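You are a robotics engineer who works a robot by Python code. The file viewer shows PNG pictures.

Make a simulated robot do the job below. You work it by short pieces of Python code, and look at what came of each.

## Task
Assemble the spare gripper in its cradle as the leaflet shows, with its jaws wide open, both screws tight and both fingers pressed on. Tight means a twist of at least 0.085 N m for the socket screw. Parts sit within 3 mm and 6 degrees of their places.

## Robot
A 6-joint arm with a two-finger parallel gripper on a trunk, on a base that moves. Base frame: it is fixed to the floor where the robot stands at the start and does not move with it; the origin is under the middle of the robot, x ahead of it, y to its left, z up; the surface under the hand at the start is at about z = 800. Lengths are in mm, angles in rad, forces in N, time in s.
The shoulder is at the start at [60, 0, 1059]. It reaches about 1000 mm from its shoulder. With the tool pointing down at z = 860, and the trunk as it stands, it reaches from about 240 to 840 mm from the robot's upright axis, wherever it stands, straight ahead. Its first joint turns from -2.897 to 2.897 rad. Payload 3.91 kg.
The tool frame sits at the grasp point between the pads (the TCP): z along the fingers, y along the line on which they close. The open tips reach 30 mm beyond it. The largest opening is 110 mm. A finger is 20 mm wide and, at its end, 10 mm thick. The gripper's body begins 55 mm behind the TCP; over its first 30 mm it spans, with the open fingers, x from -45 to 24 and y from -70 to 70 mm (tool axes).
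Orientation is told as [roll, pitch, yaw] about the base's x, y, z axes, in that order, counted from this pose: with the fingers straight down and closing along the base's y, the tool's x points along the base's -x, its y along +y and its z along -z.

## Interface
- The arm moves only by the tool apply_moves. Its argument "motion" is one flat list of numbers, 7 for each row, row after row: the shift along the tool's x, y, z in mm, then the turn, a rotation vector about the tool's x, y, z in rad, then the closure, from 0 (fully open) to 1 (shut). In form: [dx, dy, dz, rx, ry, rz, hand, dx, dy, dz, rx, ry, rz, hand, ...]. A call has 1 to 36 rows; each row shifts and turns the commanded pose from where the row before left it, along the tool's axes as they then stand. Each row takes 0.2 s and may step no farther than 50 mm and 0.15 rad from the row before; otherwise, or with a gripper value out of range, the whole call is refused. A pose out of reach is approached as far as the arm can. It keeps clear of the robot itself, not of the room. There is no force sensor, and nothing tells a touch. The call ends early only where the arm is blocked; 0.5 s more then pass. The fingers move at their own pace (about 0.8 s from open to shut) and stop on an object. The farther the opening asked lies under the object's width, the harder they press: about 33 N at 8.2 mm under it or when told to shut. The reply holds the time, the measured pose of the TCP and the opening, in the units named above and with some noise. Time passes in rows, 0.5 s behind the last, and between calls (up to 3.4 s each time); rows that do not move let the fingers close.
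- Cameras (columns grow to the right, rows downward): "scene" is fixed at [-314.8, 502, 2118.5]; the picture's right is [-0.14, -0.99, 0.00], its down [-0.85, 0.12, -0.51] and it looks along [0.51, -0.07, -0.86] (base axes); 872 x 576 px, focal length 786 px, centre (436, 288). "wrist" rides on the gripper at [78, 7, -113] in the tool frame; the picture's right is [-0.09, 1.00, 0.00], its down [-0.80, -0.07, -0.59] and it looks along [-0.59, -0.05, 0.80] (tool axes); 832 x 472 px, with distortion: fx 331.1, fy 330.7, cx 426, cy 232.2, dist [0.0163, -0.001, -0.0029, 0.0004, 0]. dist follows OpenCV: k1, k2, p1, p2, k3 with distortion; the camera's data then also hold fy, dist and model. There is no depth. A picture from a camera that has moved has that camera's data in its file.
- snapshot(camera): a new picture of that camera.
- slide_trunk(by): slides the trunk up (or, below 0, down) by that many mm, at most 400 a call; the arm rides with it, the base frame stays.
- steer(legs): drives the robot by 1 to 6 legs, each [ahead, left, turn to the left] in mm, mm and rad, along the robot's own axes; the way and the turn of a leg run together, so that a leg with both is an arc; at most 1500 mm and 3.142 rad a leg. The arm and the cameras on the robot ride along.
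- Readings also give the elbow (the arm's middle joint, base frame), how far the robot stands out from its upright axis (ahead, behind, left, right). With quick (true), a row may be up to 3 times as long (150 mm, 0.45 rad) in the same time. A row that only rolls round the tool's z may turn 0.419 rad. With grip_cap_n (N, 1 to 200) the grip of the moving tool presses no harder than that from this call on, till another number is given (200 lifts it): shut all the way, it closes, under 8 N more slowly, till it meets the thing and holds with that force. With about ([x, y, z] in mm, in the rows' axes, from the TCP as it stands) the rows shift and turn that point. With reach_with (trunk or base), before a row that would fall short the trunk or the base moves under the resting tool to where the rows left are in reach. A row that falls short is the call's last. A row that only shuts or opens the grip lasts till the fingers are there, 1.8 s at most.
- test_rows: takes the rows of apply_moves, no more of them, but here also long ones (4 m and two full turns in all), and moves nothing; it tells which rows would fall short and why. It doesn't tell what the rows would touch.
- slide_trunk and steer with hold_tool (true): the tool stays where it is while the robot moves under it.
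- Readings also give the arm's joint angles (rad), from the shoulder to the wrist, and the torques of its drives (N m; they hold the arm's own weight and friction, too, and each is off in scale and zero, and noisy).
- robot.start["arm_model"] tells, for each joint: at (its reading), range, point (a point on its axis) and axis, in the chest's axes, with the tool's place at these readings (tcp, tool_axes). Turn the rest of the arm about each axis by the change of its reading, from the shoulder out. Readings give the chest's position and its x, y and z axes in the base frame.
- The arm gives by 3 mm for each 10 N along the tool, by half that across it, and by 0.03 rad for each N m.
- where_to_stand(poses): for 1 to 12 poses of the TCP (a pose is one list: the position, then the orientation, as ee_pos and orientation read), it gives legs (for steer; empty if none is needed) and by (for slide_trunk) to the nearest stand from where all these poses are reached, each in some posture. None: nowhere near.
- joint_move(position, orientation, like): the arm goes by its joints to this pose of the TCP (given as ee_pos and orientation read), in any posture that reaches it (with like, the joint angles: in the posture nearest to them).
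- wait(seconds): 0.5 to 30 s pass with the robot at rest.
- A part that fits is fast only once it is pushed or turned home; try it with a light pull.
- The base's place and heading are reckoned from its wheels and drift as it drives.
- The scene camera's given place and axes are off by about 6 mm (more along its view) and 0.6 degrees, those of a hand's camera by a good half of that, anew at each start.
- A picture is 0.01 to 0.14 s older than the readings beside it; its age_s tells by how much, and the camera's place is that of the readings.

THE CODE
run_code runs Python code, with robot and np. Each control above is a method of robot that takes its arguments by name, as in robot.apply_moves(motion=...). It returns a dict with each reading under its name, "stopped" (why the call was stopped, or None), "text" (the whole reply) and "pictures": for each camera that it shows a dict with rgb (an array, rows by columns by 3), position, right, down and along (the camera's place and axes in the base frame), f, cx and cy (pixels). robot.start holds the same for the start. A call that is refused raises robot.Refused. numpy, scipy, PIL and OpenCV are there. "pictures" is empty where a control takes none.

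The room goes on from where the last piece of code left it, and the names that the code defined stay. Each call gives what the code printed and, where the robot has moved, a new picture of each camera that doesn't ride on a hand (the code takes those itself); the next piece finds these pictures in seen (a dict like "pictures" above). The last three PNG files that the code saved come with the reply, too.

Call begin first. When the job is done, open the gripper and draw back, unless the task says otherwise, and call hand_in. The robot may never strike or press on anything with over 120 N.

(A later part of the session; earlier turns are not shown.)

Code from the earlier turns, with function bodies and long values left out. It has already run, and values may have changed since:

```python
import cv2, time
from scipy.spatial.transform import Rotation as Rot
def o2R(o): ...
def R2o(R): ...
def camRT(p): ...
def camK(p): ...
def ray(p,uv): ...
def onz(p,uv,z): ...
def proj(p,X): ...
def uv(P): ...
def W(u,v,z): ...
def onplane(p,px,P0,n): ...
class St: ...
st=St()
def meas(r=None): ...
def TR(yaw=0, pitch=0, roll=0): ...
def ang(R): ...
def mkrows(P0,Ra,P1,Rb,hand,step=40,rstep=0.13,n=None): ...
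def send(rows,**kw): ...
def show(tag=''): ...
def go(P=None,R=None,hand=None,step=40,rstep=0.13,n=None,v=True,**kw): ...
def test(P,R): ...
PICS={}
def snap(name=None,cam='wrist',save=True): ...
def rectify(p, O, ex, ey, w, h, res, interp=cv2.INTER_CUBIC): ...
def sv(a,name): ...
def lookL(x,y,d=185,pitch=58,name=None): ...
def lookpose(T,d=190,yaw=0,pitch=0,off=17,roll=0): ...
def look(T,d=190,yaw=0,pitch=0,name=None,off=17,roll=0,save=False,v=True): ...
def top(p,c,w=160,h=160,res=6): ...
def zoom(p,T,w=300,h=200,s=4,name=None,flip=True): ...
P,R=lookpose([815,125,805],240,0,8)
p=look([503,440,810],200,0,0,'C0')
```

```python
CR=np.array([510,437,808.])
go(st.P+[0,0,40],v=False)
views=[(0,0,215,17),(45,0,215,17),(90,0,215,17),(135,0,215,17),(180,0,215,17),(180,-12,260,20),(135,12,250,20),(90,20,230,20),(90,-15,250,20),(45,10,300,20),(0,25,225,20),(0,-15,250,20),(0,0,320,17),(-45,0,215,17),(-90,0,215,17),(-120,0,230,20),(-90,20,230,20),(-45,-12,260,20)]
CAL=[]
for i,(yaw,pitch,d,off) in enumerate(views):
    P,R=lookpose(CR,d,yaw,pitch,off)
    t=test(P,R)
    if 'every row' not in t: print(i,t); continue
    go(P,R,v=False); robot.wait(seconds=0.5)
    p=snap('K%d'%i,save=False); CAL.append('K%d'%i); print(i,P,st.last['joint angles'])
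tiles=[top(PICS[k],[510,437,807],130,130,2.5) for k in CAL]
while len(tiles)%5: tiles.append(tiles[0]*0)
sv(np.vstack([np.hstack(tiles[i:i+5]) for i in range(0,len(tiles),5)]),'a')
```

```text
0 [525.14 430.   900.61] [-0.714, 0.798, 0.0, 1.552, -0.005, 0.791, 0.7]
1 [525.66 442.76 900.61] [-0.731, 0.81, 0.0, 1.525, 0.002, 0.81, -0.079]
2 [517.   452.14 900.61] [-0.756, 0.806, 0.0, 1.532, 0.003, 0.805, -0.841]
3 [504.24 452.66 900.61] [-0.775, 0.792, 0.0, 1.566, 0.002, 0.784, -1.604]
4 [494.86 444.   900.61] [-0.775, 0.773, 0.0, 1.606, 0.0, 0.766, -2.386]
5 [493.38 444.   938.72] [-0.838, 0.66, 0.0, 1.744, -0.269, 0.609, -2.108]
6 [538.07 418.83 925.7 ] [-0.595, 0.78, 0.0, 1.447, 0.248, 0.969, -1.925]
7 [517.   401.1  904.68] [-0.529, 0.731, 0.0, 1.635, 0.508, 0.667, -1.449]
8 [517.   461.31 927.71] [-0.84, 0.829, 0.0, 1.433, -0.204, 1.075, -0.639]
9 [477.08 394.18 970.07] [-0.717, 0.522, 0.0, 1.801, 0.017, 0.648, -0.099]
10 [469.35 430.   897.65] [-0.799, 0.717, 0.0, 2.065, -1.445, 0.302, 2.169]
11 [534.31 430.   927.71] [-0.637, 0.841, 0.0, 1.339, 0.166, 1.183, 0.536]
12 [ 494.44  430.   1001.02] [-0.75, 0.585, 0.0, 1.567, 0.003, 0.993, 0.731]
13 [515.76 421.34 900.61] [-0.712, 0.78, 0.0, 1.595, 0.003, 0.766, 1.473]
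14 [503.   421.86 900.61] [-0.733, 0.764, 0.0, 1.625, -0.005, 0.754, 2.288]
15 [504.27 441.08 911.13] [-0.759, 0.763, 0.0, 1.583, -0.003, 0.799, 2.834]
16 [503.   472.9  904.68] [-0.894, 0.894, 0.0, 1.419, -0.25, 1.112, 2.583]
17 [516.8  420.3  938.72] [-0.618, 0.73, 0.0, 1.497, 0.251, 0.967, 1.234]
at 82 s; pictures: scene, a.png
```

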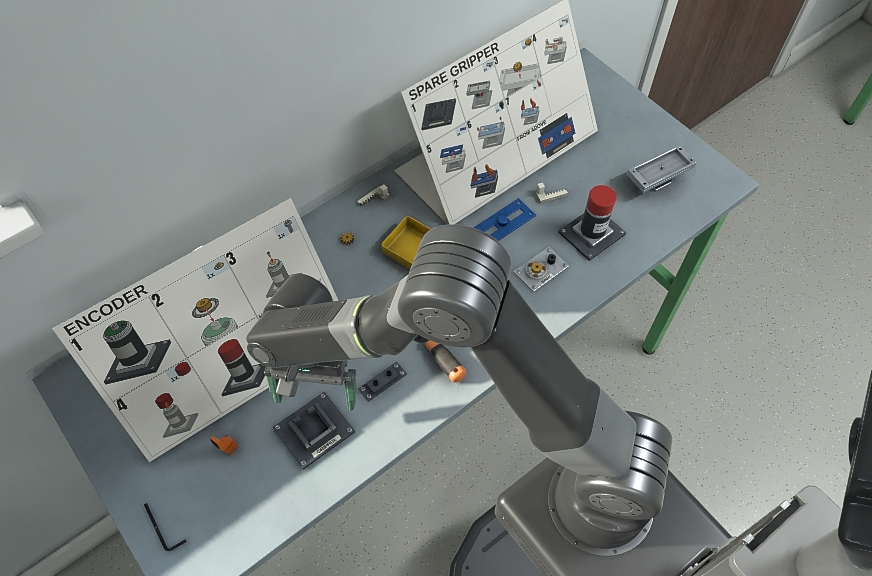

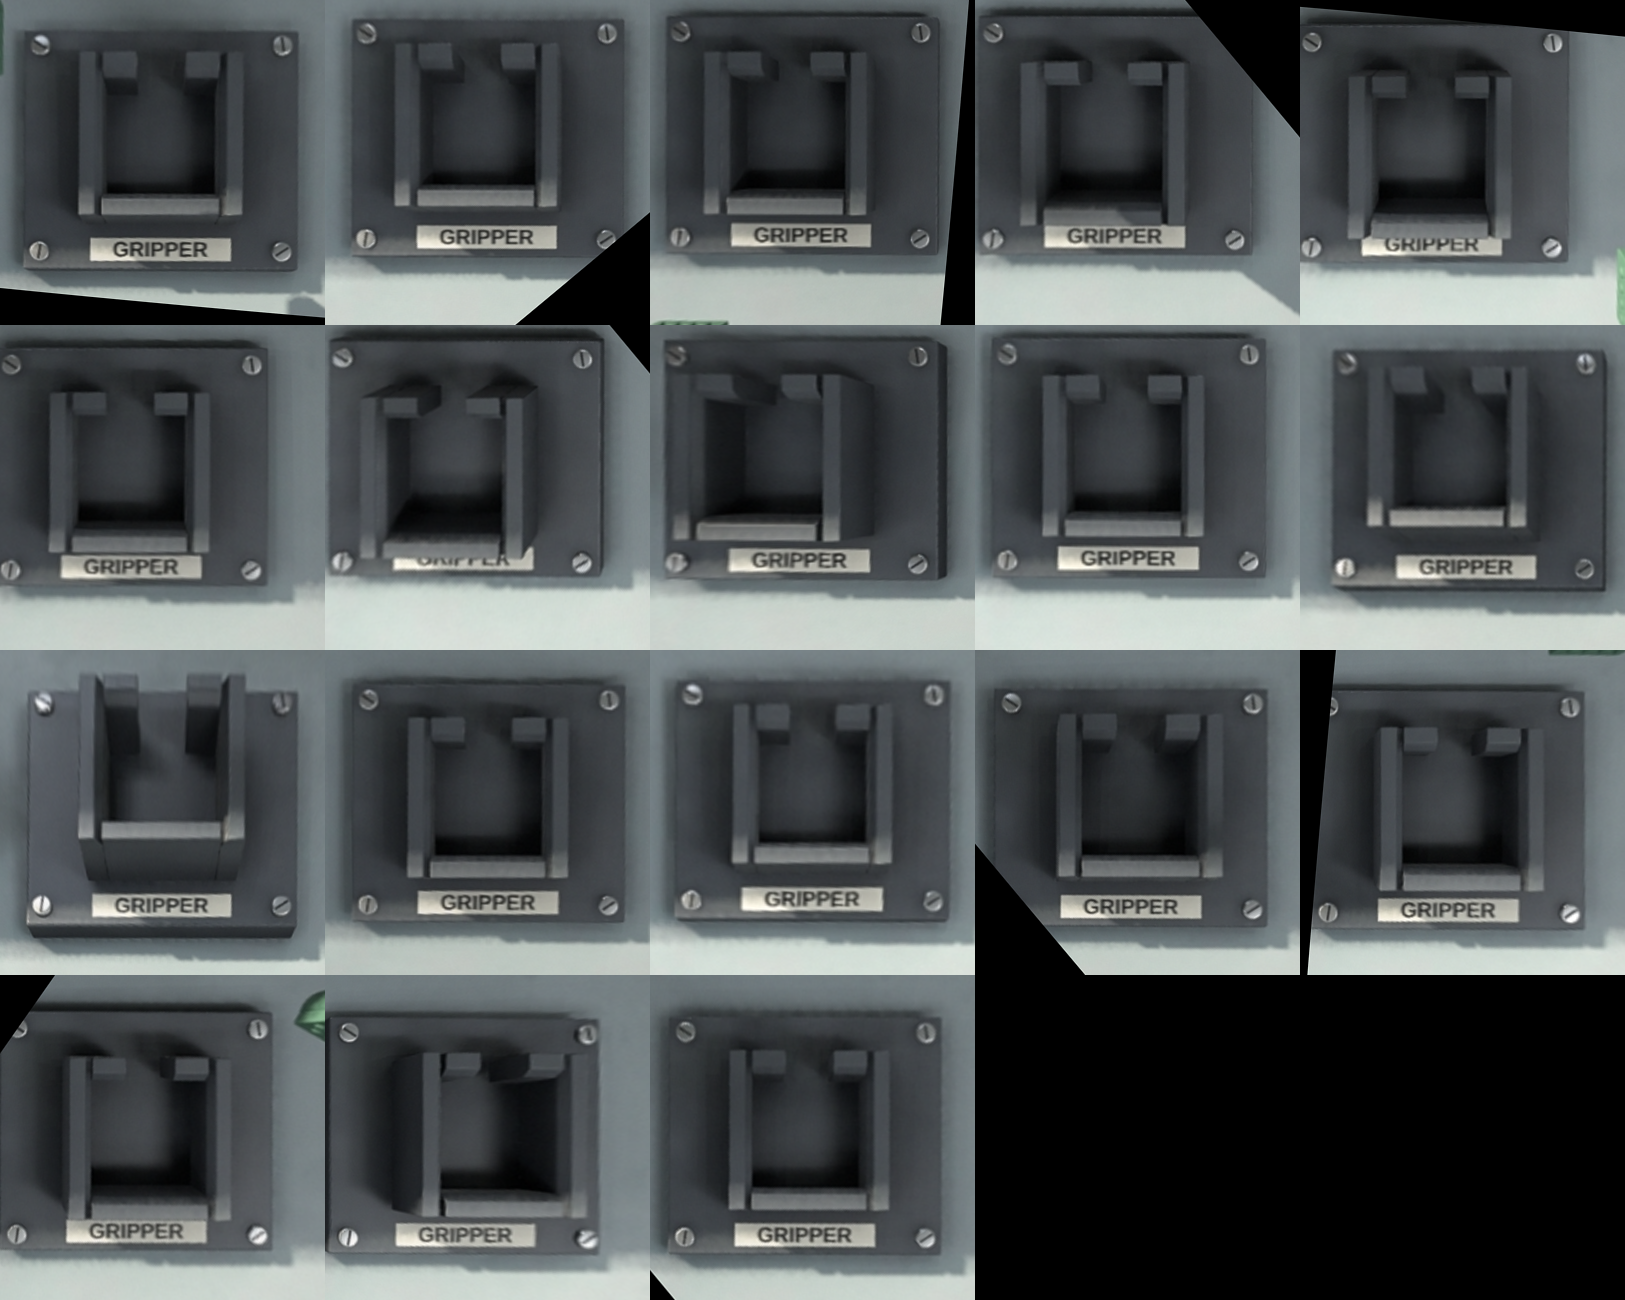

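```python
from scipy.optimize import least_squares
def corr(p,x):
    # x: 3 shift (camera axes), 3 rotvec (camera axes)
    R,t=camRT(p); q=dict(p)
    q['position']=t+R.T@x[:3]; R2=(R.T@Rot.from_rotvec(x[3:6]).as_matrix()).T
    q['right'],q['down'],q['along']=R2
    if len(x)>6:
        q['f']=p['f']*(1+x[6]); q['fy']=p['fy']*(1+x[6]); q['cx']=p['cx']+x[7]; q['cy']=p['cy']+x[8]
    return q
def gray(a): return cv2.cvtColor(a,cv2.COLOR_RGB2GRAY).astype(np.float32)
def match(pref,Xref,p,X,size=(10,10),search=3,res=6):
    T=gray(top(pref,Xref,size[0],size[1],res)); Ic=top(p,X,size[0]+2*search,size[1]+2*search,res); I=gray(Ic)
    c=cv2.matchTemplate(I,T,cv2.TM_CCOEFF_NORMED); j,i=np.unravel_index(c.argmax(),c.shape)
    if i in(0,c.shape[1]-1) or j in (0,c.shape[0]-1): return None,0
    di=0.5*(c[j,i-1]-c[j,i+1])/(c[j,i-1]-2*c[j,i]+c[j,i+1]); dj=0.5*(c[j-1,i]-c[j+1,i])/(c[j-1,i]-2*c[j,i]+c[j+1,i])
    dx=(i+di)/res-search; dy=(j+dj)/res-search
    return np.array(X)+np.array([-dy,-dx,0]),c[j,i]
def t2w(px,c,w,h,res): return np.array([c[0]-((px[1]+.5)/res-h/2),c[1]-((px[0]+.5)/res-w/2),c[2]])
ref=PICS['C0']
F={}
for n,px in dict(TL=(235,99),TR=(1010,99),BL=(231,759),BR=(1007,760)).items(): F[n]=(t2w(px,[503,440,806],150,130,8),(9,9))
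for n,px in dict(L1=(470,753),L2=(620,753),L3=(770,753)).items(): F[n]=(t2w(px,[503,440,806],150,130,8),(20,10))
for n,px in dict(s1=(291,257),s2=(936,258),s3=(290,413),s4=(934,415)).items(): F[n]=(t2w(px,[505,290,810],130,90,9),(9,9))
refof=lambda n: PICS['S0'] if n[0]=='s' else PICS['C0']
refpx={n:proj(refof(n),F[n][0])[0] for n in F}
obs=[]
for k in CAL+['C0']:
    p=PICS[k]; sh=[]
    for n in ['TL','TR','BL','BR']:
        X,c=match(ref,F[n][0],p,F[n][0],(9,9),16)
        if c>0.6: obs.append((k,n,proj(p,X)[0]))
names=list(F)
def solve(obs,nx=6,x0=None,X0=None):
    ns=sorted(set(o[1] for o in obs))
    def f(z):
        x=z[:nx]; cs={k:corr(PICS[k],x) for k in set(o[0] for o in obs)}
        return np.concatenate([proj(cs[k],z[nx+3*ns.index(n):nx+3*ns.index(n)+3])[0]-px for k,n,px in obs])
    z0=np.concatenate([np.zeros(nx) if x0 is None else x0]+[(X0 or {}).get(n,F[n][0]) for n in ns])
    s=least_squares(f,z0,loss='soft_l1',f_scale=0.4,x_scale='jac')
    res=f(s.x).reshape(-1,2)
    cov=np.linalg.pinv(s.jac.T@s.jac)*np.median(res**2)*2.2
    return s.x[:nx],{n:s.x[nx+3*i:nx+3*i+3] for i,n in enumerate(ns)},res,np.sqrt(np.diag(cov))[:nx]
x,XS,res,sd=solve(obs); print(len(obs),x[:3],np.degrees(x[3:]),XS,np.sqrt((res**2).mean()),np.median(abs(res)),sd)
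for it in range(2):
    obs=[]
    for n in names:
        pr=corr(refof(n),x)
        zz=XS[n][2] if n in XS else (XS['TL'][2]-1 if n[0]=='L' else XS['TL'][2]-3)
        X=onz(pr,refpx[n],zz)
        for k in CAL+['C0','S0']:
            p=corr(PICS[k],x); px=proj(p,X)[0]
            if not(15<px[0]<817 and 12<px[1]<250): continue
            Y,c=match(pr,X,p,X,F[n][1],2)
            if c>0.75: obs.append((k,n,proj(p,Y)[0]))
    x,XS,res,sd=solve(obs,6,x,XS); print(len(obs),x[:3],np.degrees(x[3:]),np.sqrt((res**2).mean()),np.median(abs(res)),sd[:3],np.degrees(sd[3:]))
for n in XS: print(n,XS[n])
for k in CAL+['C0','S0']:
    rr=np.array([res[i] for i,o in enumerate(obs) if o[0]==k]); print(k,len(rr),rr.mean(0),rr.std(0))
```

```text
72 [  2.95   5.3  -13.23] [-0.04  0.91 -0.81] {'BL': array([471.95, 493.38, 808.49]), 'BR': array([473.72, 391.62, 808.78]), 'TL': array([558.16, 494.52, 809.72]), 'TR': array([560.46, 393.15, 808.8 ])} 1.6571567820259667 0.7330662512892303 [1.41 2.39 4.35 0.01 0.01 0.02]
81 [  1.95   5.99 -16.07] [-0.03  1.22 -1.17] 0.8553566063258029 0.36109884707462925 [0.71 1.15 1.74] [0.17 0.19 0.43]
80 [  1.43   5.69 -17.22] [-0.16  1.27 -0.97] 0.7068683600501958 0.28036389301610143 [0.52 1.06 1.46] [0.15 0.14 0.28]
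BL [470.55 494.34 807.  ]
BR [473.04 390.15 807.54]
L1 [472.43 462.14 805.6 ]
L2 [472.92 441.86 805.7 ]
L3 [473.44 421.64 805.84]
TL [559.98 496.03 807.32]
TR [562.05 391.84 807.07]
s1 [555.21 347.35 728.67]
s2 [508.09 260.77 849.72]
s3 [485.81 319.52 868.39]
s4 [474.55 272.55 908.22]
K0 7 [-0.1  -0.05] [0.43 0.22]
code16:59: RuntimeWarning: Mean of empty slice.
  rr=np.array([res[i] for i,o in enumerate(obs) if o[0]==k]); print(k,len(rr),rr.mean(0),rr.std(0))
numpy/_core/_methods.py:144: RuntimeWarning: invalid value encountered in scalar divide
  ret = ret.dtype.type(ret / rcount)
numpy/_core/_methods.py:222: RuntimeWarning: Degrees of freedom <= 0 for slice
  ret = _var(a, axis=axis, dtype=dtype, out=out, ddof=ddof,
numpy/_core/_methods.py:180: RuntimeWarning: invalid value encountered in divide
  arrmean = um.true_divide(arrmean, div, out=arrmean,
numpy/_core/_methods.py:214: RuntimeWarning: invalid value encountered in scalar divide
  ret = ret.dtype.type(ret / rcount)
K1 0 nan nan
K2 6 [-0.29 -0.1 ] [0.06 0.18]
K3 5 [ 0.81 -0.67] [0.13 0.33]
K4 1 [2.25 0.01] [0. 0.]
K5 1 [0.16 0.87] [0. 0.]
K6 1 [ 0.4  -0.95] [0. 0.]
K7 0 nan nan
K8 6 [0.06 0.21] [0.29 0.23]
K9 4 [0.2  0.06] [0.42 0.34]
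K10 6 [-0.09  0.06] [0.26 0.11]
K11 6 [-0.08  0.15] [0.47 0.51]
K12 1 [0.04 0.44] [0. 0.]
K13 6 [-0.41 -0.75] [0.18 0.22]
K14 6 [ 0.05 -1.47] [0.19 0.15]
K15 5 [-0.07  0.42] [0.14 0.16]
K16 5 [-0.2   0.14] [0.11 0.13]
K17 3 [-0.47  0.17] [0.9  0.48]
C0 7 [1.   1.73] [0.74 0.62]
S0 4 [-0.  0.] [0. 0.]
at 82 s; pictures: none, as the robot has not moved
```

```python
cent={0:(161,148),1:(161,136),2:(151,135),3:(139,137),4:(132,145),5:(131,142),6:(137,135),7:(147,135),8:(153,133),9:(165,140),10:(162,153),11:(163,152),12:(163,146),13:(157,156),14:(149,160),15:(137,157),16:(143,160),17:(156,160)}
obs=[]
c0=np.mean([F[n][0] for n in ['TL','TR','BL','BR']],0); print(c0)
for i,k in enumerate(CAL):
    p=PICS[k]; sh=t2w(cent[i],[510,437,807],130,130,2.5)-c0
    for n in ['TL','TR','BL','BR','L1','L2','L3']:
        X0=F[n][0]+sh; px=proj(p,X0)[0]
        if px[1]<12: continue
        X,c=match(ref,F[n][0],p,X0,F[n][1],2.5)
        if c>(0.6 if n[0]!='L' else 0.85): obs.append((k,n,proj(p,X)[0]))
x,XS,res,sd=solve(obs); print(len(obs),x[:3],np.degrees(x[3:]),np.sqrt((res**2).mean()),np.median(abs(res)),sd[:3],np.degrees(sd[3:]))
for n in XS: print(n,XS[n])
for k in CAL:
    rr=np.array([res[i] for i,o in enumerate(obs) if o[0]==k]); print(k,len(rr),rr.mean(0),rr.std(0))
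```

```text
[514.28 437.34 806.  ]
112 [  2.25   4.74 -15.3 ] [-0.25  1.04 -0.79] 0.9764136015376091 0.4880757586239781 [0.73 1.41 2.38] [0.2  0.22 0.46]
BL [471.51 493.81 807.85]
BR [473.34 391.1  807.98]
L1 [473.16 462.27 806.05]
L2 [473.52 442.16 806.08]
L3 [473.91 422.11 806.19]
TL [559.54 495.26 807.93]
TR [560.86 392.7  808.82]
K0 7 [-0.06  0.18] [0.57 0.32]
K1 6 [ 2.45 -0.04] [0.35 0.05]
K2 7 [-0.59  0.42] [0.33 0.53]
K3 6 [ 0.38 -0.63] [0.28 0.37]
K4 3 [ 2.1  -0.02] [0.46 0.13]
K5 7 [0.79 0.14] [0.51 0.46]
K6 3 [ 0.87 -1.62] [0.56 0.63]
K7 7 [-1.12 -2.2 ] [0.27 0.3 ]
K8 7 [-0.12  0.54] [0.11 0.21]
K9 7 [0.41 1.05] [0.49 0.61]
K10 6 [0.15 1.02] [0.23 0.33]
K11 7 [0.34 0.36] [0.36 0.32]
K12 7 [-0.74 -1.23] [0.76 0.81]
K13 6 [-0.32 -0.86] [0.27 0.2 ]
K14 6 [-0.04 -1.71] [0.34 0.17]
K15 6 [-0.15  0.34] [0.31 0.22]
K16 7 [-0.14  0.42] [0.14 0.47]
K17 7 [-0.49 -0.46] [0.51 0.49]
at 82 s; pictures: none, as the robot has not moved
```

```python
x9,XS9,res9,sd=solve(obs,9); print(len(obs),x9[:3],np.degrees(x9[3:6]),x9[6:],np.sqrt((res9**2).mean()),np.median(abs(res9)),sd)
for n in XS9: print(n,XS9[n])
# per-view similarity in the rectified plane
for k in CAL:
    p=PICS[k]; A=np.array([F[n][0][:2] for kk,n,px in obs if kk==k]); B=np.array([onz(p,px,807)[:2] for kk,n,px in obs if kk==k])
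    a=(A-c0[:2])@[1,1j]; b=(B-c0[:2])@[1,1j]
    s,t=np.linalg.lstsq(np.c_[a,np.ones(len(a))],b,rcond=None)[0]
    R,tc=camRT(p)
    print(k,views[int(k[1:])],'scale %.4f rot %.2f  shift %.2f %.2f  rms %.2f'%(abs(s),np.degrees(np.angle(s)),t.real,t.imag,np.std(b-s*a-t)),'cam',tc, 'camtool', p['cR'].T@(tc-p['cP']))
```

```text
112 [ 2.74  3.88 -7.6 ] [ 0.97  0.63 -1.01] [ -0.06  -2.02 -11.25] 0.9149093339038812 0.42129431629047076 [0.62 1.24 2.4  0.01 0.01 0.01 0.01 1.65 2.42]
BL [470.28 495.23 808.57]
BR [472.32 389.68 808.65]
L1 [471.94 462.88 806.46]
L2 [472.34 442.22 806.53]
L3 [472.78 421.6  806.71]
TL [560.87 497.01 808.6 ]
TR [562.53 391.26 809.32]
K0 (0, 0, 215, 17) scale 0.9990 rot -0.08  shift 1.31 0.14  rms 0.03 cam [ 447.18  438.83 1012.7 ] camtool [  77.96    8.83 -112.09]
K1 (45, 0, 215, 17) scale 0.9944 rot 0.09  shift 6.15 -0.23  rms 0.18 cam [ 466.35  391.97 1011.9 ] camtool [  77.84    6.03 -111.29]
K2 (90, 0, 215, 17) scale 0.9923 rot -0.07  shift 6.68 4.19  rms 0.35 cam [ 510.4   374.04 1012.  ] camtool [  78.1     6.6  -111.39]
K3 (135, 0, 215, 17) scale 0.9983 rot 0.10  shift 6.33 8.72  rms 0.39 cam [ 554.93  392.6  1012.4 ] camtool [  78.31    6.63 -111.79]
K4 (180, 0, 215, 17) scale 0.9945 rot 0.03  shift 2.57 11.75  rms 0.14 cam [ 573.06  438.38 1011.8 ] camtool [  78.2     5.62 -111.19]
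K5 (180, -12, 260, 20) scale 0.9921 rot 0.05  shift 3.83 12.01  rms 0.27 cam [ 547.48  439.12 1064.3 ] camtool [  79.02    4.88 -111.59]
K6 (135, 12, 250, 20) scale 0.9867 rot -0.10  shift 6.29 9.64  rms 0.06 cam [ 604.54  346.58 1018.3 ] camtool [  76.7     4.09 -110.97]
K7 (90, 20, 230, 20) scale 0.9987 rot 0.14  shift 6.82 5.32  rms 0.69 cam [510.92 288.87 983.8 ] camtool [  78.4     6.08 -112.73]
K8 (90, -15, 250, 20) scale 0.9975 rot 0.03  shift 7.68 3.15  rms 0.21 cam [ 510.2   414.74 1057.4 ] camtool [  78.55    6.8  -113.22]
K9 (45, 10, 300, 20) scale 0.9895 rot -0.07  shift 4.11 -1.94  rms 0.41 cam [ 402.1   330.87 1066.5 ] camtool [  79.55    8.25 -111.95]
K10 (0, 25, 225, 20) scale 0.9872 rot -0.04  shift -1.20 -0.30  rms 0.40 cam [349.22 436.59 964.6 ] camtool [  80.58    6.59 -111.44]
K11 (0, -15, 250, 20) scale 0.9930 rot -0.04  shift -0.25 -0.89  rms 0.15 cam [ 487.97  436.2  1055.6 ] camtool [  77.86    6.2  -111.54]
K12 (0, 0, 320, 17) scale 0.9974 rot -0.06  shift 1.47 -0.54  rms 0.12 cam [ 417.81  437.83 1112.4 ] camtool [  76.63    7.83 -111.38]
K13 (-45, 0, 215, 17) scale 0.9974 rot -0.11  shift -1.71 1.88  rms 0.12 cam [ 465.06  482.79 1011.3 ] camtool [  79.29    7.6  -110.69]
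K14 (-90, 0, 215, 17) scale 0.9967 rot -0.04  shift -3.24 4.88  rms 0.26 cam [ 510.07  501.18 1012.4 ] camtool [  79.32    7.07 -111.79]
K15 (-120, 0, 230, 20) scale 0.9930 rot -0.06  shift -1.90 9.56  rms 0.35 cam [ 549.66  507.23 1022.2 ] camtool [  79.98    6.23 -111.07]
K16 (-90, 20, 230, 20) scale 0.9877 rot -0.32  shift -3.53 7.49  rms 0.55 cam [509.47 586.4  982.  ] camtool [  80.21    6.47 -111.47]
K17 (-45, -12, 260, 20) scale 0.9933 rot -0.11  shift -3.25 2.34  rms 0.18 cam [ 483.93  464.1  1064.  ] camtool [  79.07    7.72 -111.27]
at 82 s; pictures: none, as the robot has not moved
```

```python
# nominal mount from the start data
p0=robot.start['pictures']['wrist']; Rt0=o2R(robot.start['orientation']); Rc0,t0=camRT(p0)
print(Rt0.T@(t0-np.array(robot.start['ee_pos'])), (Rc0@Rt0)*1000)
# average mount from several readings
mp=[];mr=[]
for i in range(6):
    r=robot.wait(seconds=0.5); st.last=r; p=snap(); P,R=meas(r); Rc,t=camRT(p)
    mp.append(R.T@(t-P)); mr.append(Rc@R)
print(np.array(mp)); print(np.array(mr).mean(0)*1000)
MP=np.mean(mp,0); u_,_,v_=np.linalg.svd(np.mean(mr,0)); MR=u_@v_
def withpose(p,P,R):
    q=dict(p); q['position']=P+R@MP; q['right'],q['down'],q['along']=MR@R.T; return q
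def toolpose(p):
    Rc,t=camRT(p); R=Rc.T@MR; return t-R@MP,R
for k in CAL:
    p=PICS[k]; P,R=toolpose(p); print(k,P-p['cP'],np.degrees(Rot.from_matrix(R@p['cR'].T).as_rotvec()))
for mode in ['cmd','cmdR','cmdP']:
    for k in CAL:
        p=PICS[k]; P,R=toolpose(p)
        PICS[k+mode]=withpose(p,P if mode=='cmdR' else p['cP'],R if mode=='cmdP' else p['cR'])
    o2=[(k+mode,n,px) for k,n,px in obs]
    x_,XS_,res_,sd=solve(o2); print(mode,x_[:3],np.degrees(x_[3:]),np.sqrt((res_**2).mean()),np.median(abs(res_)),XS_['TL'],XS_['TR'])
```

```text
[  80.19    9.06 -111.52] [[ -88.98  996.03   -1.53]
 [-801.77  -72.54 -593.22]
 [-590.97  -51.55  805.04]]
[[  78.81    7.98 -110.95]
 [  78.84    8.08 -110.95]
 [  78.81    7.98 -110.95]
 [  78.81    7.98 -110.95]
 [  78.81    7.98 -110.95]
 [  78.81    7.98 -110.95]]
[[ -87.29  996.18    0.14]
 [-799.89  -70.01 -596.05]
 [-593.77  -52.14  802.94]]
K0 [0.8  0.23 1.15] [-0.17  0.01 -0.2 ]
K1 [ 1.53 -1.07 -0.13] [-0.19  0.28  0.01]
K2 [0.81 0.34 0.13] [-0.2   0.28  0.03]
K3 [0.47 1.18 0.83] [-0.11  0.12 -0.09]
K4 [-0.53  2.15  0.17] [-0.26 -0.03 -0.19]
K5 [0.62 3.35 0.44] [ 0.02 -0.24 -0.2 ]
K6 [1.49 3.87 0.03] [-0.25 -0.09 -0.04]
K7 [ 0.9  -0.45  1.38] [-0.2   0.3   0.31]
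K8 [1.03 0.67 2.04] [-0.09  0.01  0.17]
K9 [-0.99 -1.34  0.14] [-0.47  0.16 -0.08]
K10 [-2.15 -0.98 -0.96] [0.15 0.31 0.12]
K11 [ 0.12 -1.65 -0.05] [ 0.11  0.42 -0.12]
K12 [ 1.39 -0.58 -0.1 ] [-0.09  0.4  -0.17]
K13 [-0.97  0.06 -0.42] [-0.01  0.2   0.03]
K14 [-1.   -0.04  1.23] [-0.28  0.04  0.  ]
K15 [-0.97  1.33  0.46] [-0.25  0.07  0.11]
K16 [-1.34  1.62 -0.19] [ 0.1  -0.06  0.05]
K17 [-0.6   0.01  0.27] [ 0.08  0.06 -0.18]
cmd [ 3.7   3.3  -4.79] [0.06 0.16 0.13] 0.866890477143069 0.35071911742653583 [558.26 490.83 810.2 ] [557.64 393.43 810.56]
cmdR [  3.76   6.06 -13.68] [ 0.22  0.78 -0.98] 0.9773829278445169 0.49420988844767066 [559.29 495.26 807.94] [560.77 393.25 808.87]
cmdP [ 2.69  2.09 -6.85] [-0.4   0.25  0.48] 0.7819105430858968 0.46070047077007814 [558.86 490.88 809.62] [557.64 392.62 810.37]
at 85 s; pictures: scene
```

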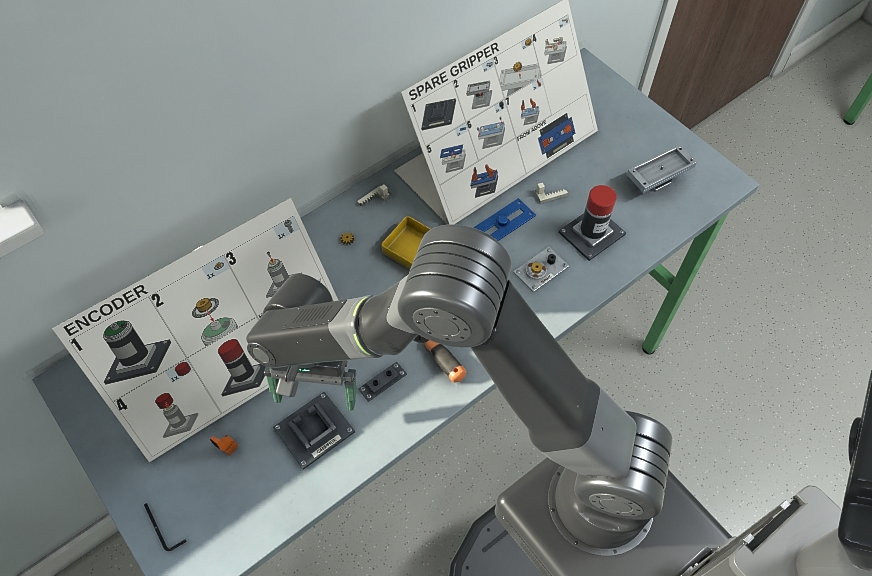

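```python
P,R=lookpose(CR,215,0,0); go(P,R)
def shiftof(p,pr,pts=None):
    # displacement of camera over the plane, from image motion (pose data ignored)
    q=dict(pr); q['rgb']=p['rgb']; out=[]
    for n in ['TL','TR','BL','BR','L2']:
        X=F[n][0]+[1,0,1]; Y,c=match(pr,X,q,X,F[n][1] if n[0]=='L' else (12,12),6)
        if Y is not None: out.append(X-Y)
    return np.mean(out,0)[:2],np.std(out,0)[:2]
pr=snap(); P0=st.P.copy(); m0=meas()[0]
for d in [(0,0,0),(0.5,0,0),(1,0,0),(2,0,0),(4,0,0),(3,0,0),(2,0,0),(0,0,0),(0,0.5,0),(0,1,0),(0,2,0),(0,4,0),(0,3,0),(0,2,0),(0,0,0),(0,0,30),(0,0,0),(0,0,-15),(0,0,0),(30,0,0),(0,0,0),(0,-30,0),(0,0,0)]:
    go(P0+d,v=False); p=snap()
    if max(map(abs,d))>5: continue
    s,sd=shiftof(p,pr)
    print(d,'img',s,sd,'ee',meas()[0]-m0,ang(meas()[1]),'cam',p['position']-pr['position'],np.array(st.last['joint angles'])*1000)
```

```text
meas [523.53 430.94 899.4 ] [ 0.24 -0.06 -0.4 ] | err [-1.61  0.94 -1.21] [-0.4   0.06  0.24] open 109.9 q [-0.72  0.8   0.    1.55 -0.01  0.79  0.7 ]
(0, 0, 0) img [0.92 0.39] [0.1  0.07] ee [0.8  0.58 0.7 ] [ 0.12  0.06 -0.4 ] cam [-0.26 -1.24 -0.7 ] [-716.  799.    0. 1550.   -7.  796.  698.]
(0.5, 0, 0) img [2.03 0.06] [0.12 0.12] ee [ 1.93 -0.66  1.3 ] [ 0.12  0.06 -0.4 ] cam [ 0.34 -1.01 -1.5 ] [-714.  799.    0. 1546.   -7.  796.  696.]
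(1, 0, 0) img [ 1.95 -0.26] [0.16 0.13] ee [ 1.82 -1.05  1.5 ] [ 0.12  0.06 -0.4 ] cam [ 0.19 -1.27 -1.2 ] [-714.  799.    0. 1548.   -7.  796.  696.]
(2, 0, 0) img [ 2.7  -0.62] [0.13 0.17] ee [ 2.95 -1.48  0.3 ] [ 0.12 -0.06 -0.4 ] cam [ 2.38 -0.69 -0.5 ] [-712.  803.    0. 1546.   -7.  796.  695.]
(4, 0, 0) img [ 4.75 -0.1 ] [0.1  0.09] ee [ 6.12 -1.01  1.2 ] [ 0.12 -0.06 -0.4 ] cam [ 4.04 -0.61 -0.5 ] [-710.  803.    0. 1539.   -7.  801.  693.]
(3, 0, 0) img [ 3.69 -0.03] [0.11 0.1 ] ee [ 4.66 -0.74  1.1 ] [ 0.01  0.06 -0.4 ] cam [ 2.33 -0.77  0.  ] [-712.  803.    0. 1543.   -7.  799.  695.]
(2, 0, 0) img [3.65 0.  ] [0.1  0.11] ee [ 4.66 -0.74  1.1 ] [ 0.24  0.11 -0.4 ] cam [ 2.33 -0.77  0.  ] [-712.  801.    0. 1543.   -7.  799.  695.]
(0, 0, 0) img [ 0.93 -0.21] [0.13 0.12] ee [ 1.8  -1.28  0.1 ] [ 0.24  0.11 -0.4 ] cam [-0.52 -0.51 -1.2 ] [-716.  799.    0. 1550.   -7.  794.  698.]
(0, 0.5, 0) img [ 1.17 -0.05] [0.13 0.13] ee [ 2.04 -1.07  0.2 ] [ 0.24  0.11 -0.4 ] cam [-0.29 -0.3  -1.1 ] [-716.  799.    0. 1550.   -7.  796.  698.]
(0, 1, 0) img [0.77 0.95] [0.14 0.15] ee [1.77 1.86 1.5 ] [ 0.24  0.06 -0.4 ] cam [-0.04 -0.67 -0.1 ] [-717.  799.    0. 1548.   -7.  796.  700.]
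(0, 2, 0) img [1.22 1.97] [0.14 0.13] ee [1.99 1.04 1.5 ] [ 0.18 -0.   -0.23] cam [-0.46 -0.2  -0.5 ] [-719.  799.    0. 1546.   -7.  798.  702.]
(0, 4, 0) img [1.27 3.63] [0.13 0.13] ee [1.62 2.99 0.7 ] [ 0.24  0.11 -0.46] cam [0.24 3.21 0.  ] [-721.  801.    0. 1543.   -7.  799.  703.]
(0, 3, 0) img [1.68 2.31] [0.17 0.15] ee [2.67 1.81 2.2 ] [ 0.07 -0.   -0.34] cam [ 0.1   1.56 -1.3 ] [-717.  801.    0. 1545.   -7.  799.  702.]
(0, 2, 0) img [1.34 1.5 ] [0.2  0.19] ee [1.76 1.64 1.9 ] [ 0.12  0.06 -0.4 ] cam [ 0.38  1.05 -0.1 ] [-717.  799.    0. 1546.   -7.  798.  700.]
(0, 0, 0) img [ 0.8  -0.64] [0.11 0.13] ee [ 1.79 -0.69  0.6 ] [ 0.12 -0.06 -0.4 ] cam [-0.71 -2.02 -1.8 ] [-714.  799.    0. 1552.   -7.  794.  698.]
(0, 0, 0) img [ 1.53 -1.46] [0.12 0.16] ee [ 2.53 -1.82  1.4 ] [ 0.18 -0.06 -0.4 ] cam [-0.24 -2.4  -0.1 ] [-712.  798.    0. 1552.   -7.  796.  696.]
(0, 0, 0) img [1.35 0.38] [0.12 0.12] ee [ 1.6  -0.23  0.9 ] [ 0.12  0.11 -0.29] cam [-0.14 -0.84 -1.  ] [-716.  799.    0. 1548.   -7.  796.  698.]
(0, 0, 0) img [ 2.53 -1.5 ] [0.17 0.19] ee [ 2.74 -2.05  0.  ] [ 0.07  0.17 -0.46] cam [ 1.02 -1.63 -1.9 ] [-712.  801.    0. 1548.   -9.  792.  696.]
(0, 0, 0) img [3.02 0.75] [0.1  0.14] ee [4.12 0.73 1.3 ] [ 0.01  0.06 -0.46] cam [ 1.69 -0.28 -0.5 ] [-714.  803.    0. 1543.   -9.  799.  698.]
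at 99 s; pictures: scene
```

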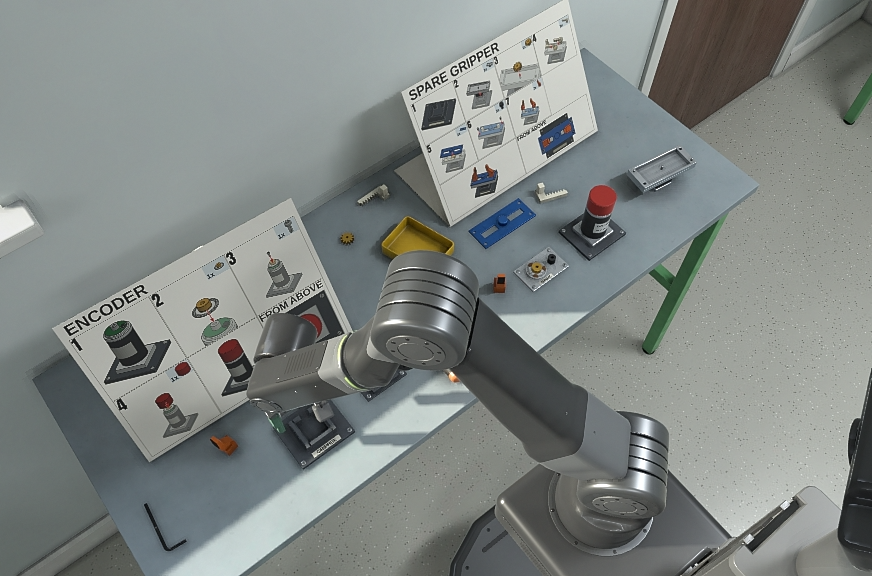

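```python
go([440,300,960],TR(0,0),v=False)
FP={}
for op in [110,80,55,30,12,0]:
    h=1-op/110
    go(hand=h,v=False); r=robot.wait(seconds=0.6); st.last=r
    p=snap('F%d'%op,save=False); FP[op]=r['opening']; print(op,r['opening'])
def crop(p,x0,y0,x1,y1,s,grid=10,gamma=1.0):
    a=p['rgb'] if isinstance(p,dict) else p
    A=np.array([[s,0,(0.5-x0)*s-0.5],[0,s,(0.5-y0)*s-0.5]])
    im=cv2.warpAffine(a,A,(int((x1-x0)*s),int((y1-y0)*s)),flags=cv2.INTER_CUBIC)
    if gamma!=1: im=(255*(im/255.)**gamma).astype(np.uint8)
    if grid:
        for x in range(int(np.ceil(x0/grid)*grid),int(x1),grid):
            X=int(round((x+.5-x0)*s-.5)); cv2.line(im,(X,0),(X,8),(255,0,0),1); cv2.putText(im,str(x),(X-12,22),0,0.4,(255,0,0),1)
        for y in range(int(np.ceil(y0/grid)*grid),int(y1),grid):
            Y=int(round((y+.5-y0)*s-.5)); cv2.line(im,(0,Y),(8,Y),(255,0,0),1); cv2.putText(im,str(y),(10,Y+4),0,0.4,(255,0,0),1)
    return im
sv(crop(PICS['F0'],340,140,500,290,7),'a'); sv(crop(PICS['F30'],320,140,520,290,7),'b'); sv(crop(PICS['F110'],200,130,640,290,3),'c')
```

```text
110 109.9
80 80.1
55 54.8
30 29.9
12 12.2
0 0.0
at 110 s; pictures: scene, a.png, b.png, c.png
```

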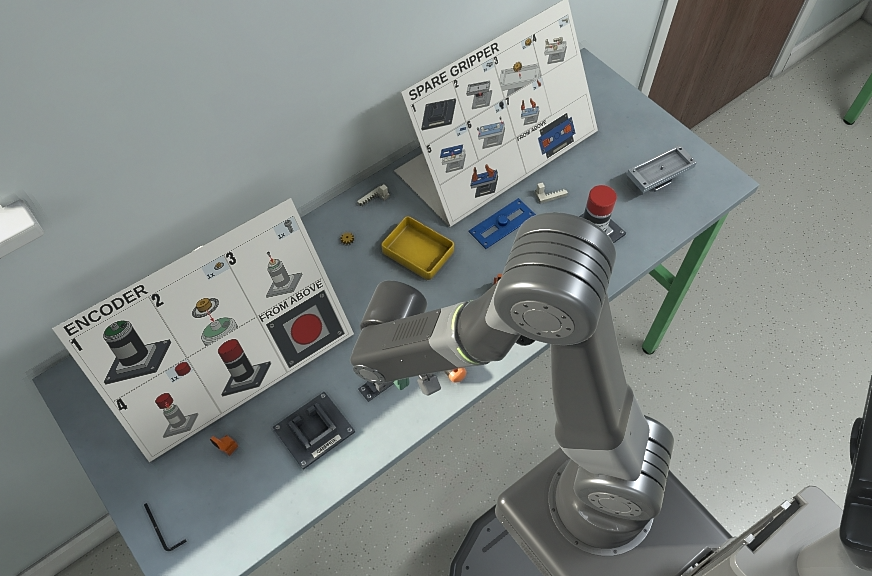

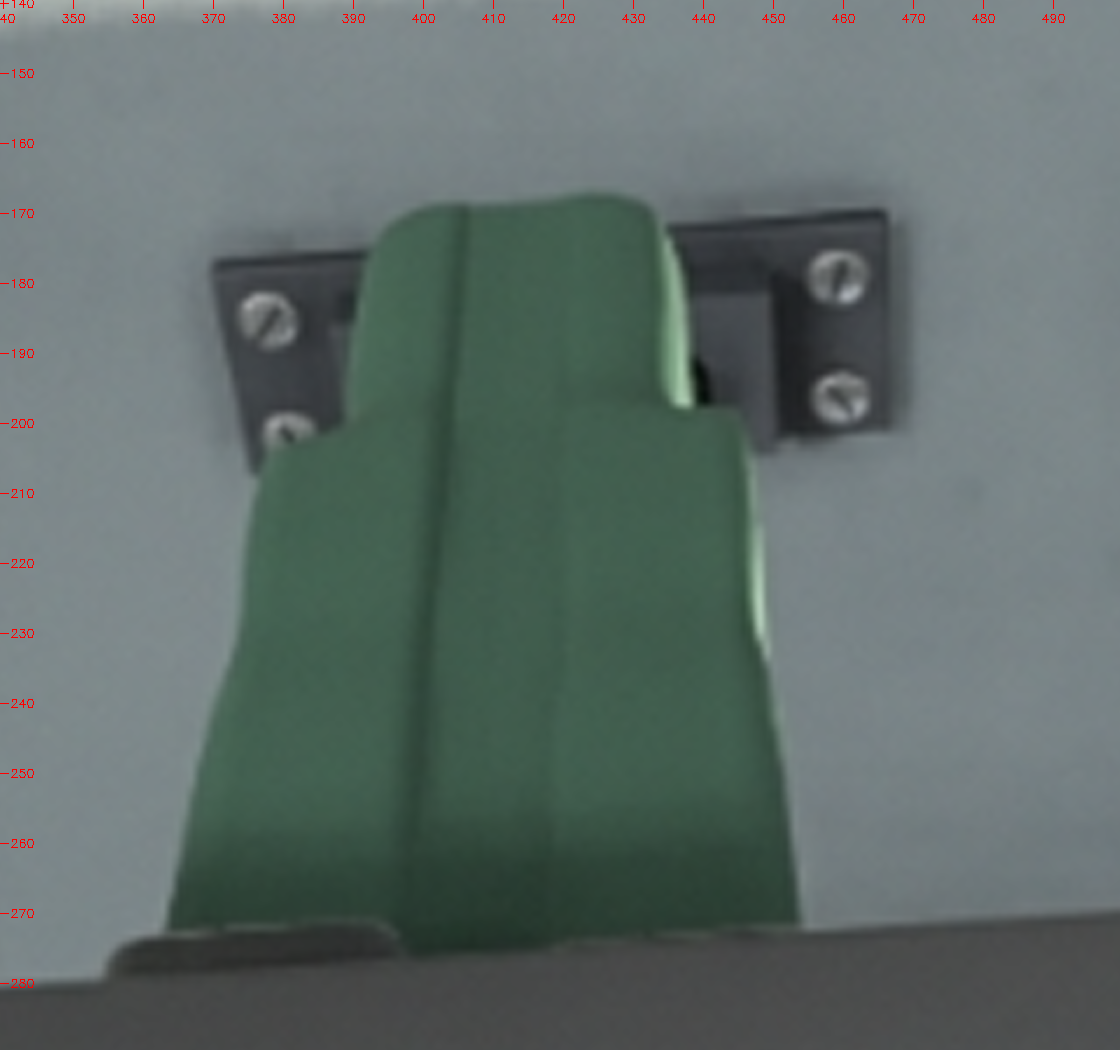

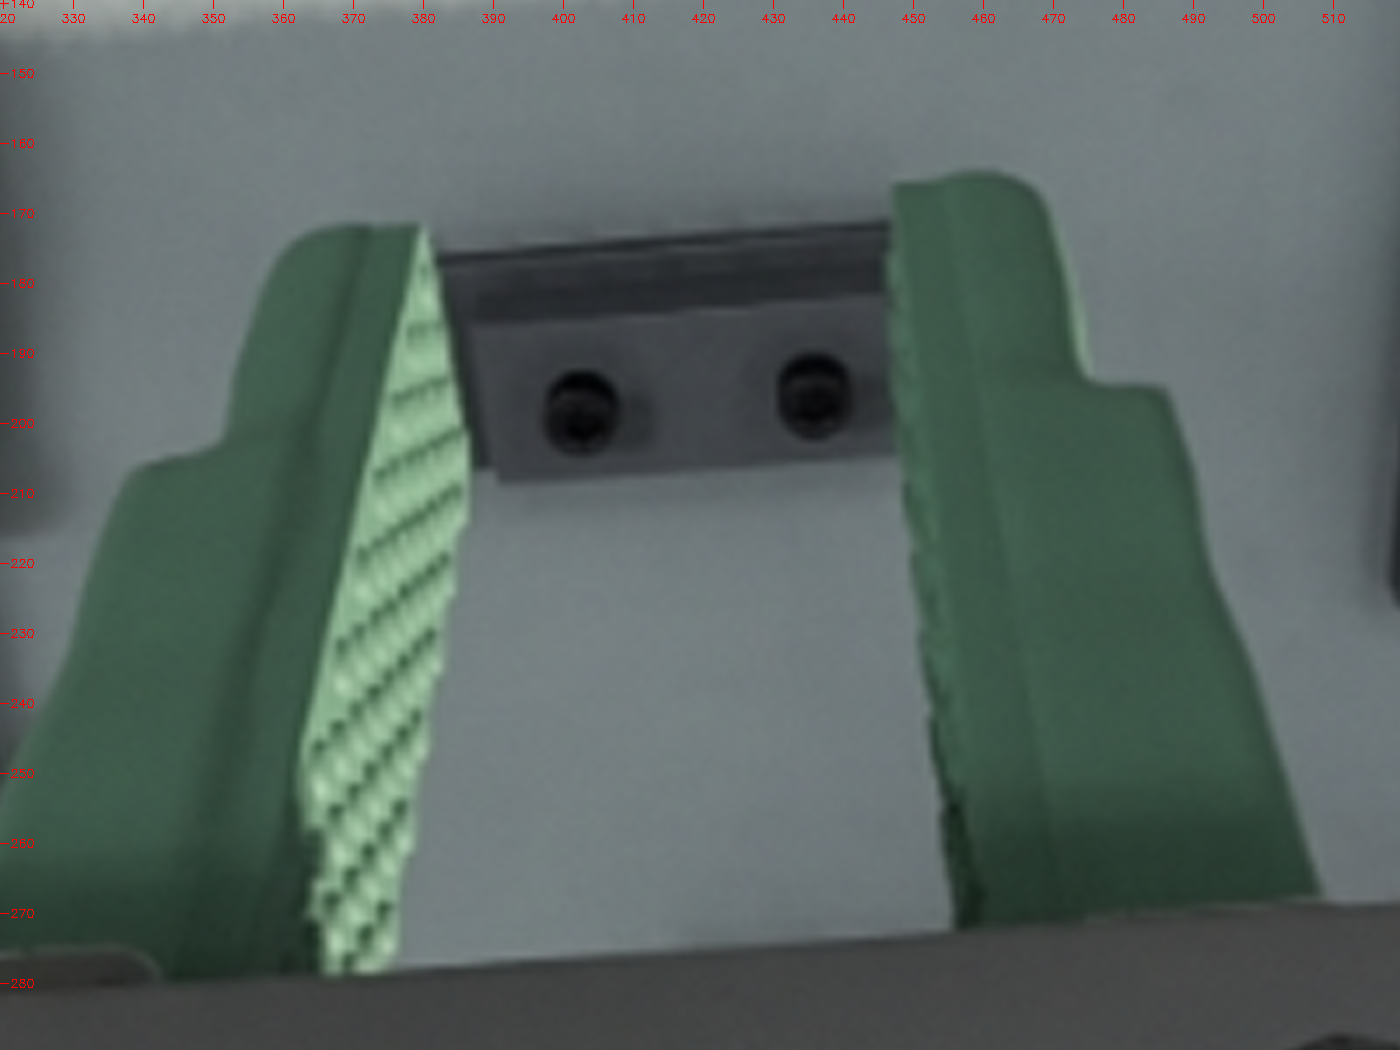

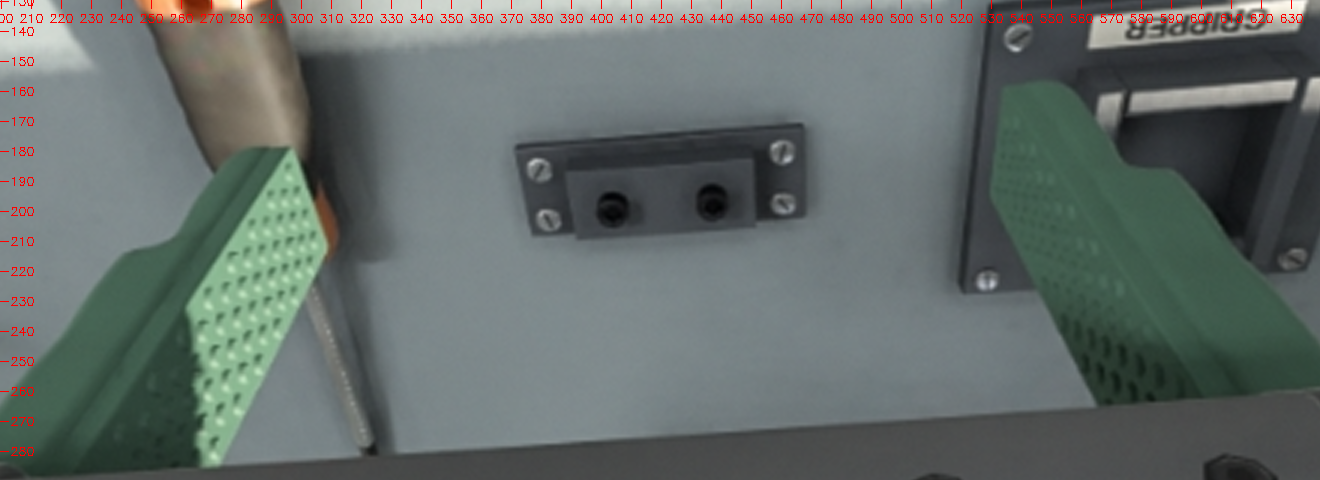

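```python
MP0=np.array([78,7,-113.])
def toolcam(mp=None,mr=None):
    p=dict(PICS['F0']); p['position']=MP0 if mp is None else mp; p['right'],p['down'],p['along']=MR if mr is None else mr; return p
tiles=[]
for op in [110,80,55,30]:
    row=[]
    for sgn in [-1,1]:
        cx=413.3+sgn*op*(1.06 if sgn<0 else 1.09); cy=168.6-sgn*op*0.09
        x0=int(cx)-20; y0=int(cy)-8
        row.append(crop(PICS['F%d'%op],x0,y0,x0+40,y0+56,9,gamma=0.8))
    tiles.append(np.vstack(row))
sv(np.hstack(tiles),'a')
```

```text
at 110 s; pictures: a.png
```

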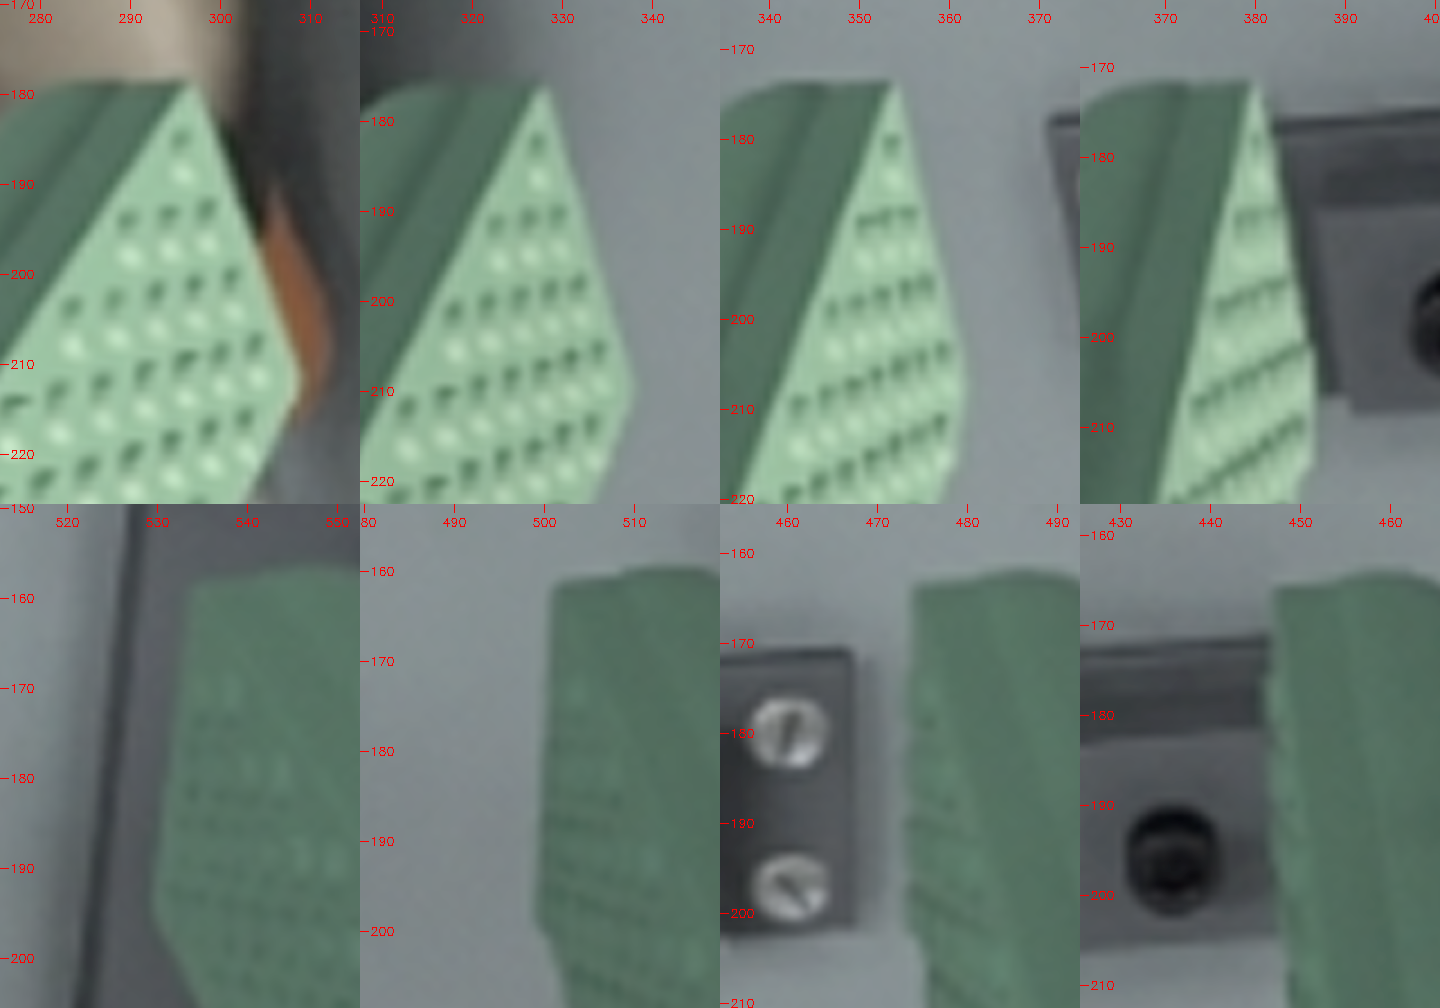

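```python
K_,D_=camK(PICS['F0'])
def pj(C):
    x=C[...,0]/C[...,2]; y=C[...,1]/C[...,2]; r2=x*x+y*y; d=D_
    k=1+d[0]*r2+d[1]*r2*r2
    return np.stack([K_[0,0]*(x*k+2*d[2]*x*y+d[3]*(r2+2*x*x))+K_[0,2],K_[1,1]*(y*k+d[2]*(r2+2*y*y)+2*d[3]*x*y)+K_[1,2]],-1)
fobs=[(109.9,-1,1,(296.9,178.3)),(109.9,-1,-1,(309.1,212.3)),(109.9,1,1,(533.5,158.5)),(109.9,1,-1,(529.5,194.5)),
(80.1,-1,1,(328.0,175.7)),(80.1,-1,-1,(338.2,210)),(80.1,1,1,(501.0,161.1)),(80.1,1,-1,(498.8,197.5)),
(54.8,-1,1,(353.8,173.5)),(54.8,1,1,(474,163.7)),(29.9,-1,1,(379.8,171.4)),(29.9,1,1,(447,166.0))]
# nominal mount rotation: average over commanded poses
Rs=[camRT(PICS[k])[0]@PICS[k]['cR'] for k in CAL]; u_,_,v_=np.linalg.svd(np.mean(Rs,0)); MR0=u_@v_; print(MR0*1000)
print(np.mean([PICS[k]['cR'].T@(PICS[k]['position']-PICS[k]['cP']) for k in CAL],0))
ns=sorted(set(o[1] for o in obs))
pri={}
for k in CAL:
    p=PICS[k]; Rc,t=camRT(p); Rr=Rc.T@MR0; Pr=t-Rr@MP0
    dv=Rot.from_matrix(Rr@p['cR'].T).as_rotvec()
    pri[k]=((Pr+p['cP'])/2,Rot.from_rotvec(dv/2).as_matrix()@p['cR'])
oi={k:([ns.index(n) for kk,n,px in obs if kk==k],np.array([px for kk,n,px in obs if kk==k])) for k in CAL}
def f(z):
    mp=MP0+z[:3]; mr=Rot.from_rotvec(z[3:6]/200).as_matrix()@MR0; w,zt,gap=z[6:9]
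    X=z[9:9+3*len(ns)].reshape(-1,3); E=z[9+3*len(ns):].reshape(-1,6)
    out=[z[:3]/3,z[3:6]/200/np.radians(0.3),[(w-10)/1,(zt-30)/1,gap/0.3],(E[:,:3]/0.7).ravel(),(E[:,3:]/200/np.radians(0.15)).ravel()]
    out.append((np.array([pj(mr@(np.array([sx*w,sy*(op+gap)/2,zt])-mp))-px for op,sy,sx,px in fobs])/0.35).ravel())
    for k,e in zip(CAL,E):
        P=pri[k][0]+e[:3]; R=Rot.from_rotvec(e[3:]/200).as_matrix()@pri[k][1]
        out.append(((pj(((X[oi[k][0]]-P)@R-mp)@mr.T)-oi[k][1])/0.3).ravel())
    return np.concatenate(out)
z0=np.concatenate([np.zeros(6),[10,30,0]]+[F[n][0]+[2,5,2] for n in ns]+[np.zeros(6*len(CAL))])
s=least_squares(f,z0,loss='soft_l1',f_scale=2); z=s.x; sd=np.sqrt(np.diag(np.linalg.inv(s.jac.T@s.jac)))
print('mp',MP0+z[:3],sd[:3],'rot',np.degrees(z[3:6]/200),np.degrees(sd[3:6]/200),'w,zt,gap',z[6:9],sd[6:9],'cost',2*s.cost,len(s.fun)-len(z))
print(dict(zip(ns,z[9:9+3*len(ns)].reshape(-1,3))))
E=z[9+3*len(ns):].reshape(-1,6); print(E.std(0)); 
mp=MP0+z[:3]; mr=Rot.from_rotvec(z[3:6]/200).as_matrix()@MR0
print(np.array([pj(mr@(np.array([sx*z[6],sy*(op+z[8])/2,z[7]])-mp))-px for op,sy,sx,px in fobs]).T)
```

```text
[[ -87.88  996.13   -0.68]
 [-801.41  -71.1  -593.88]
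 [-591.63  -51.65  804.56]]
[  78.64    6.64 -111.61]
mp [  77.99   10.97 -112.65] [0.36 0.31 0.92] rot [ 0.25 -0.3  -0.21] [0.09 0.1  0.06] w,zt,gap [ 9.68 29.87  1.46] [0.07 0.75 0.28] cost 58.83793384454552 227
{'BL': array([475.33, 490.54, 808.96]), 'BR': array([475.07, 394.73, 808.9 ]), 'L1': array([476.24, 461.15, 807.51]), 'L2': array([476.2 , 442.45, 807.51]), 'L3': array([476.18, 423.78, 807.53]), 'TL': array([557.42, 490.11, 808.71]), 'TR': array([556.88, 394.25, 808.99])}
[0.35 0.4  0.41 0.13 0.13 0.19]
[[ 0.04  0.09  0.16 -0.1  -0.22 -0.28 -0.04  0.25  0.32 -0.5   0.4  -0.29]
 [-0.07 -0.09 -0.13  0.35  0.06  0.02  0.13 -0.18  0.12 -0.09  0.07 -0.1 ]]
at 110 s; pictures: none, as the robot has not moved
```

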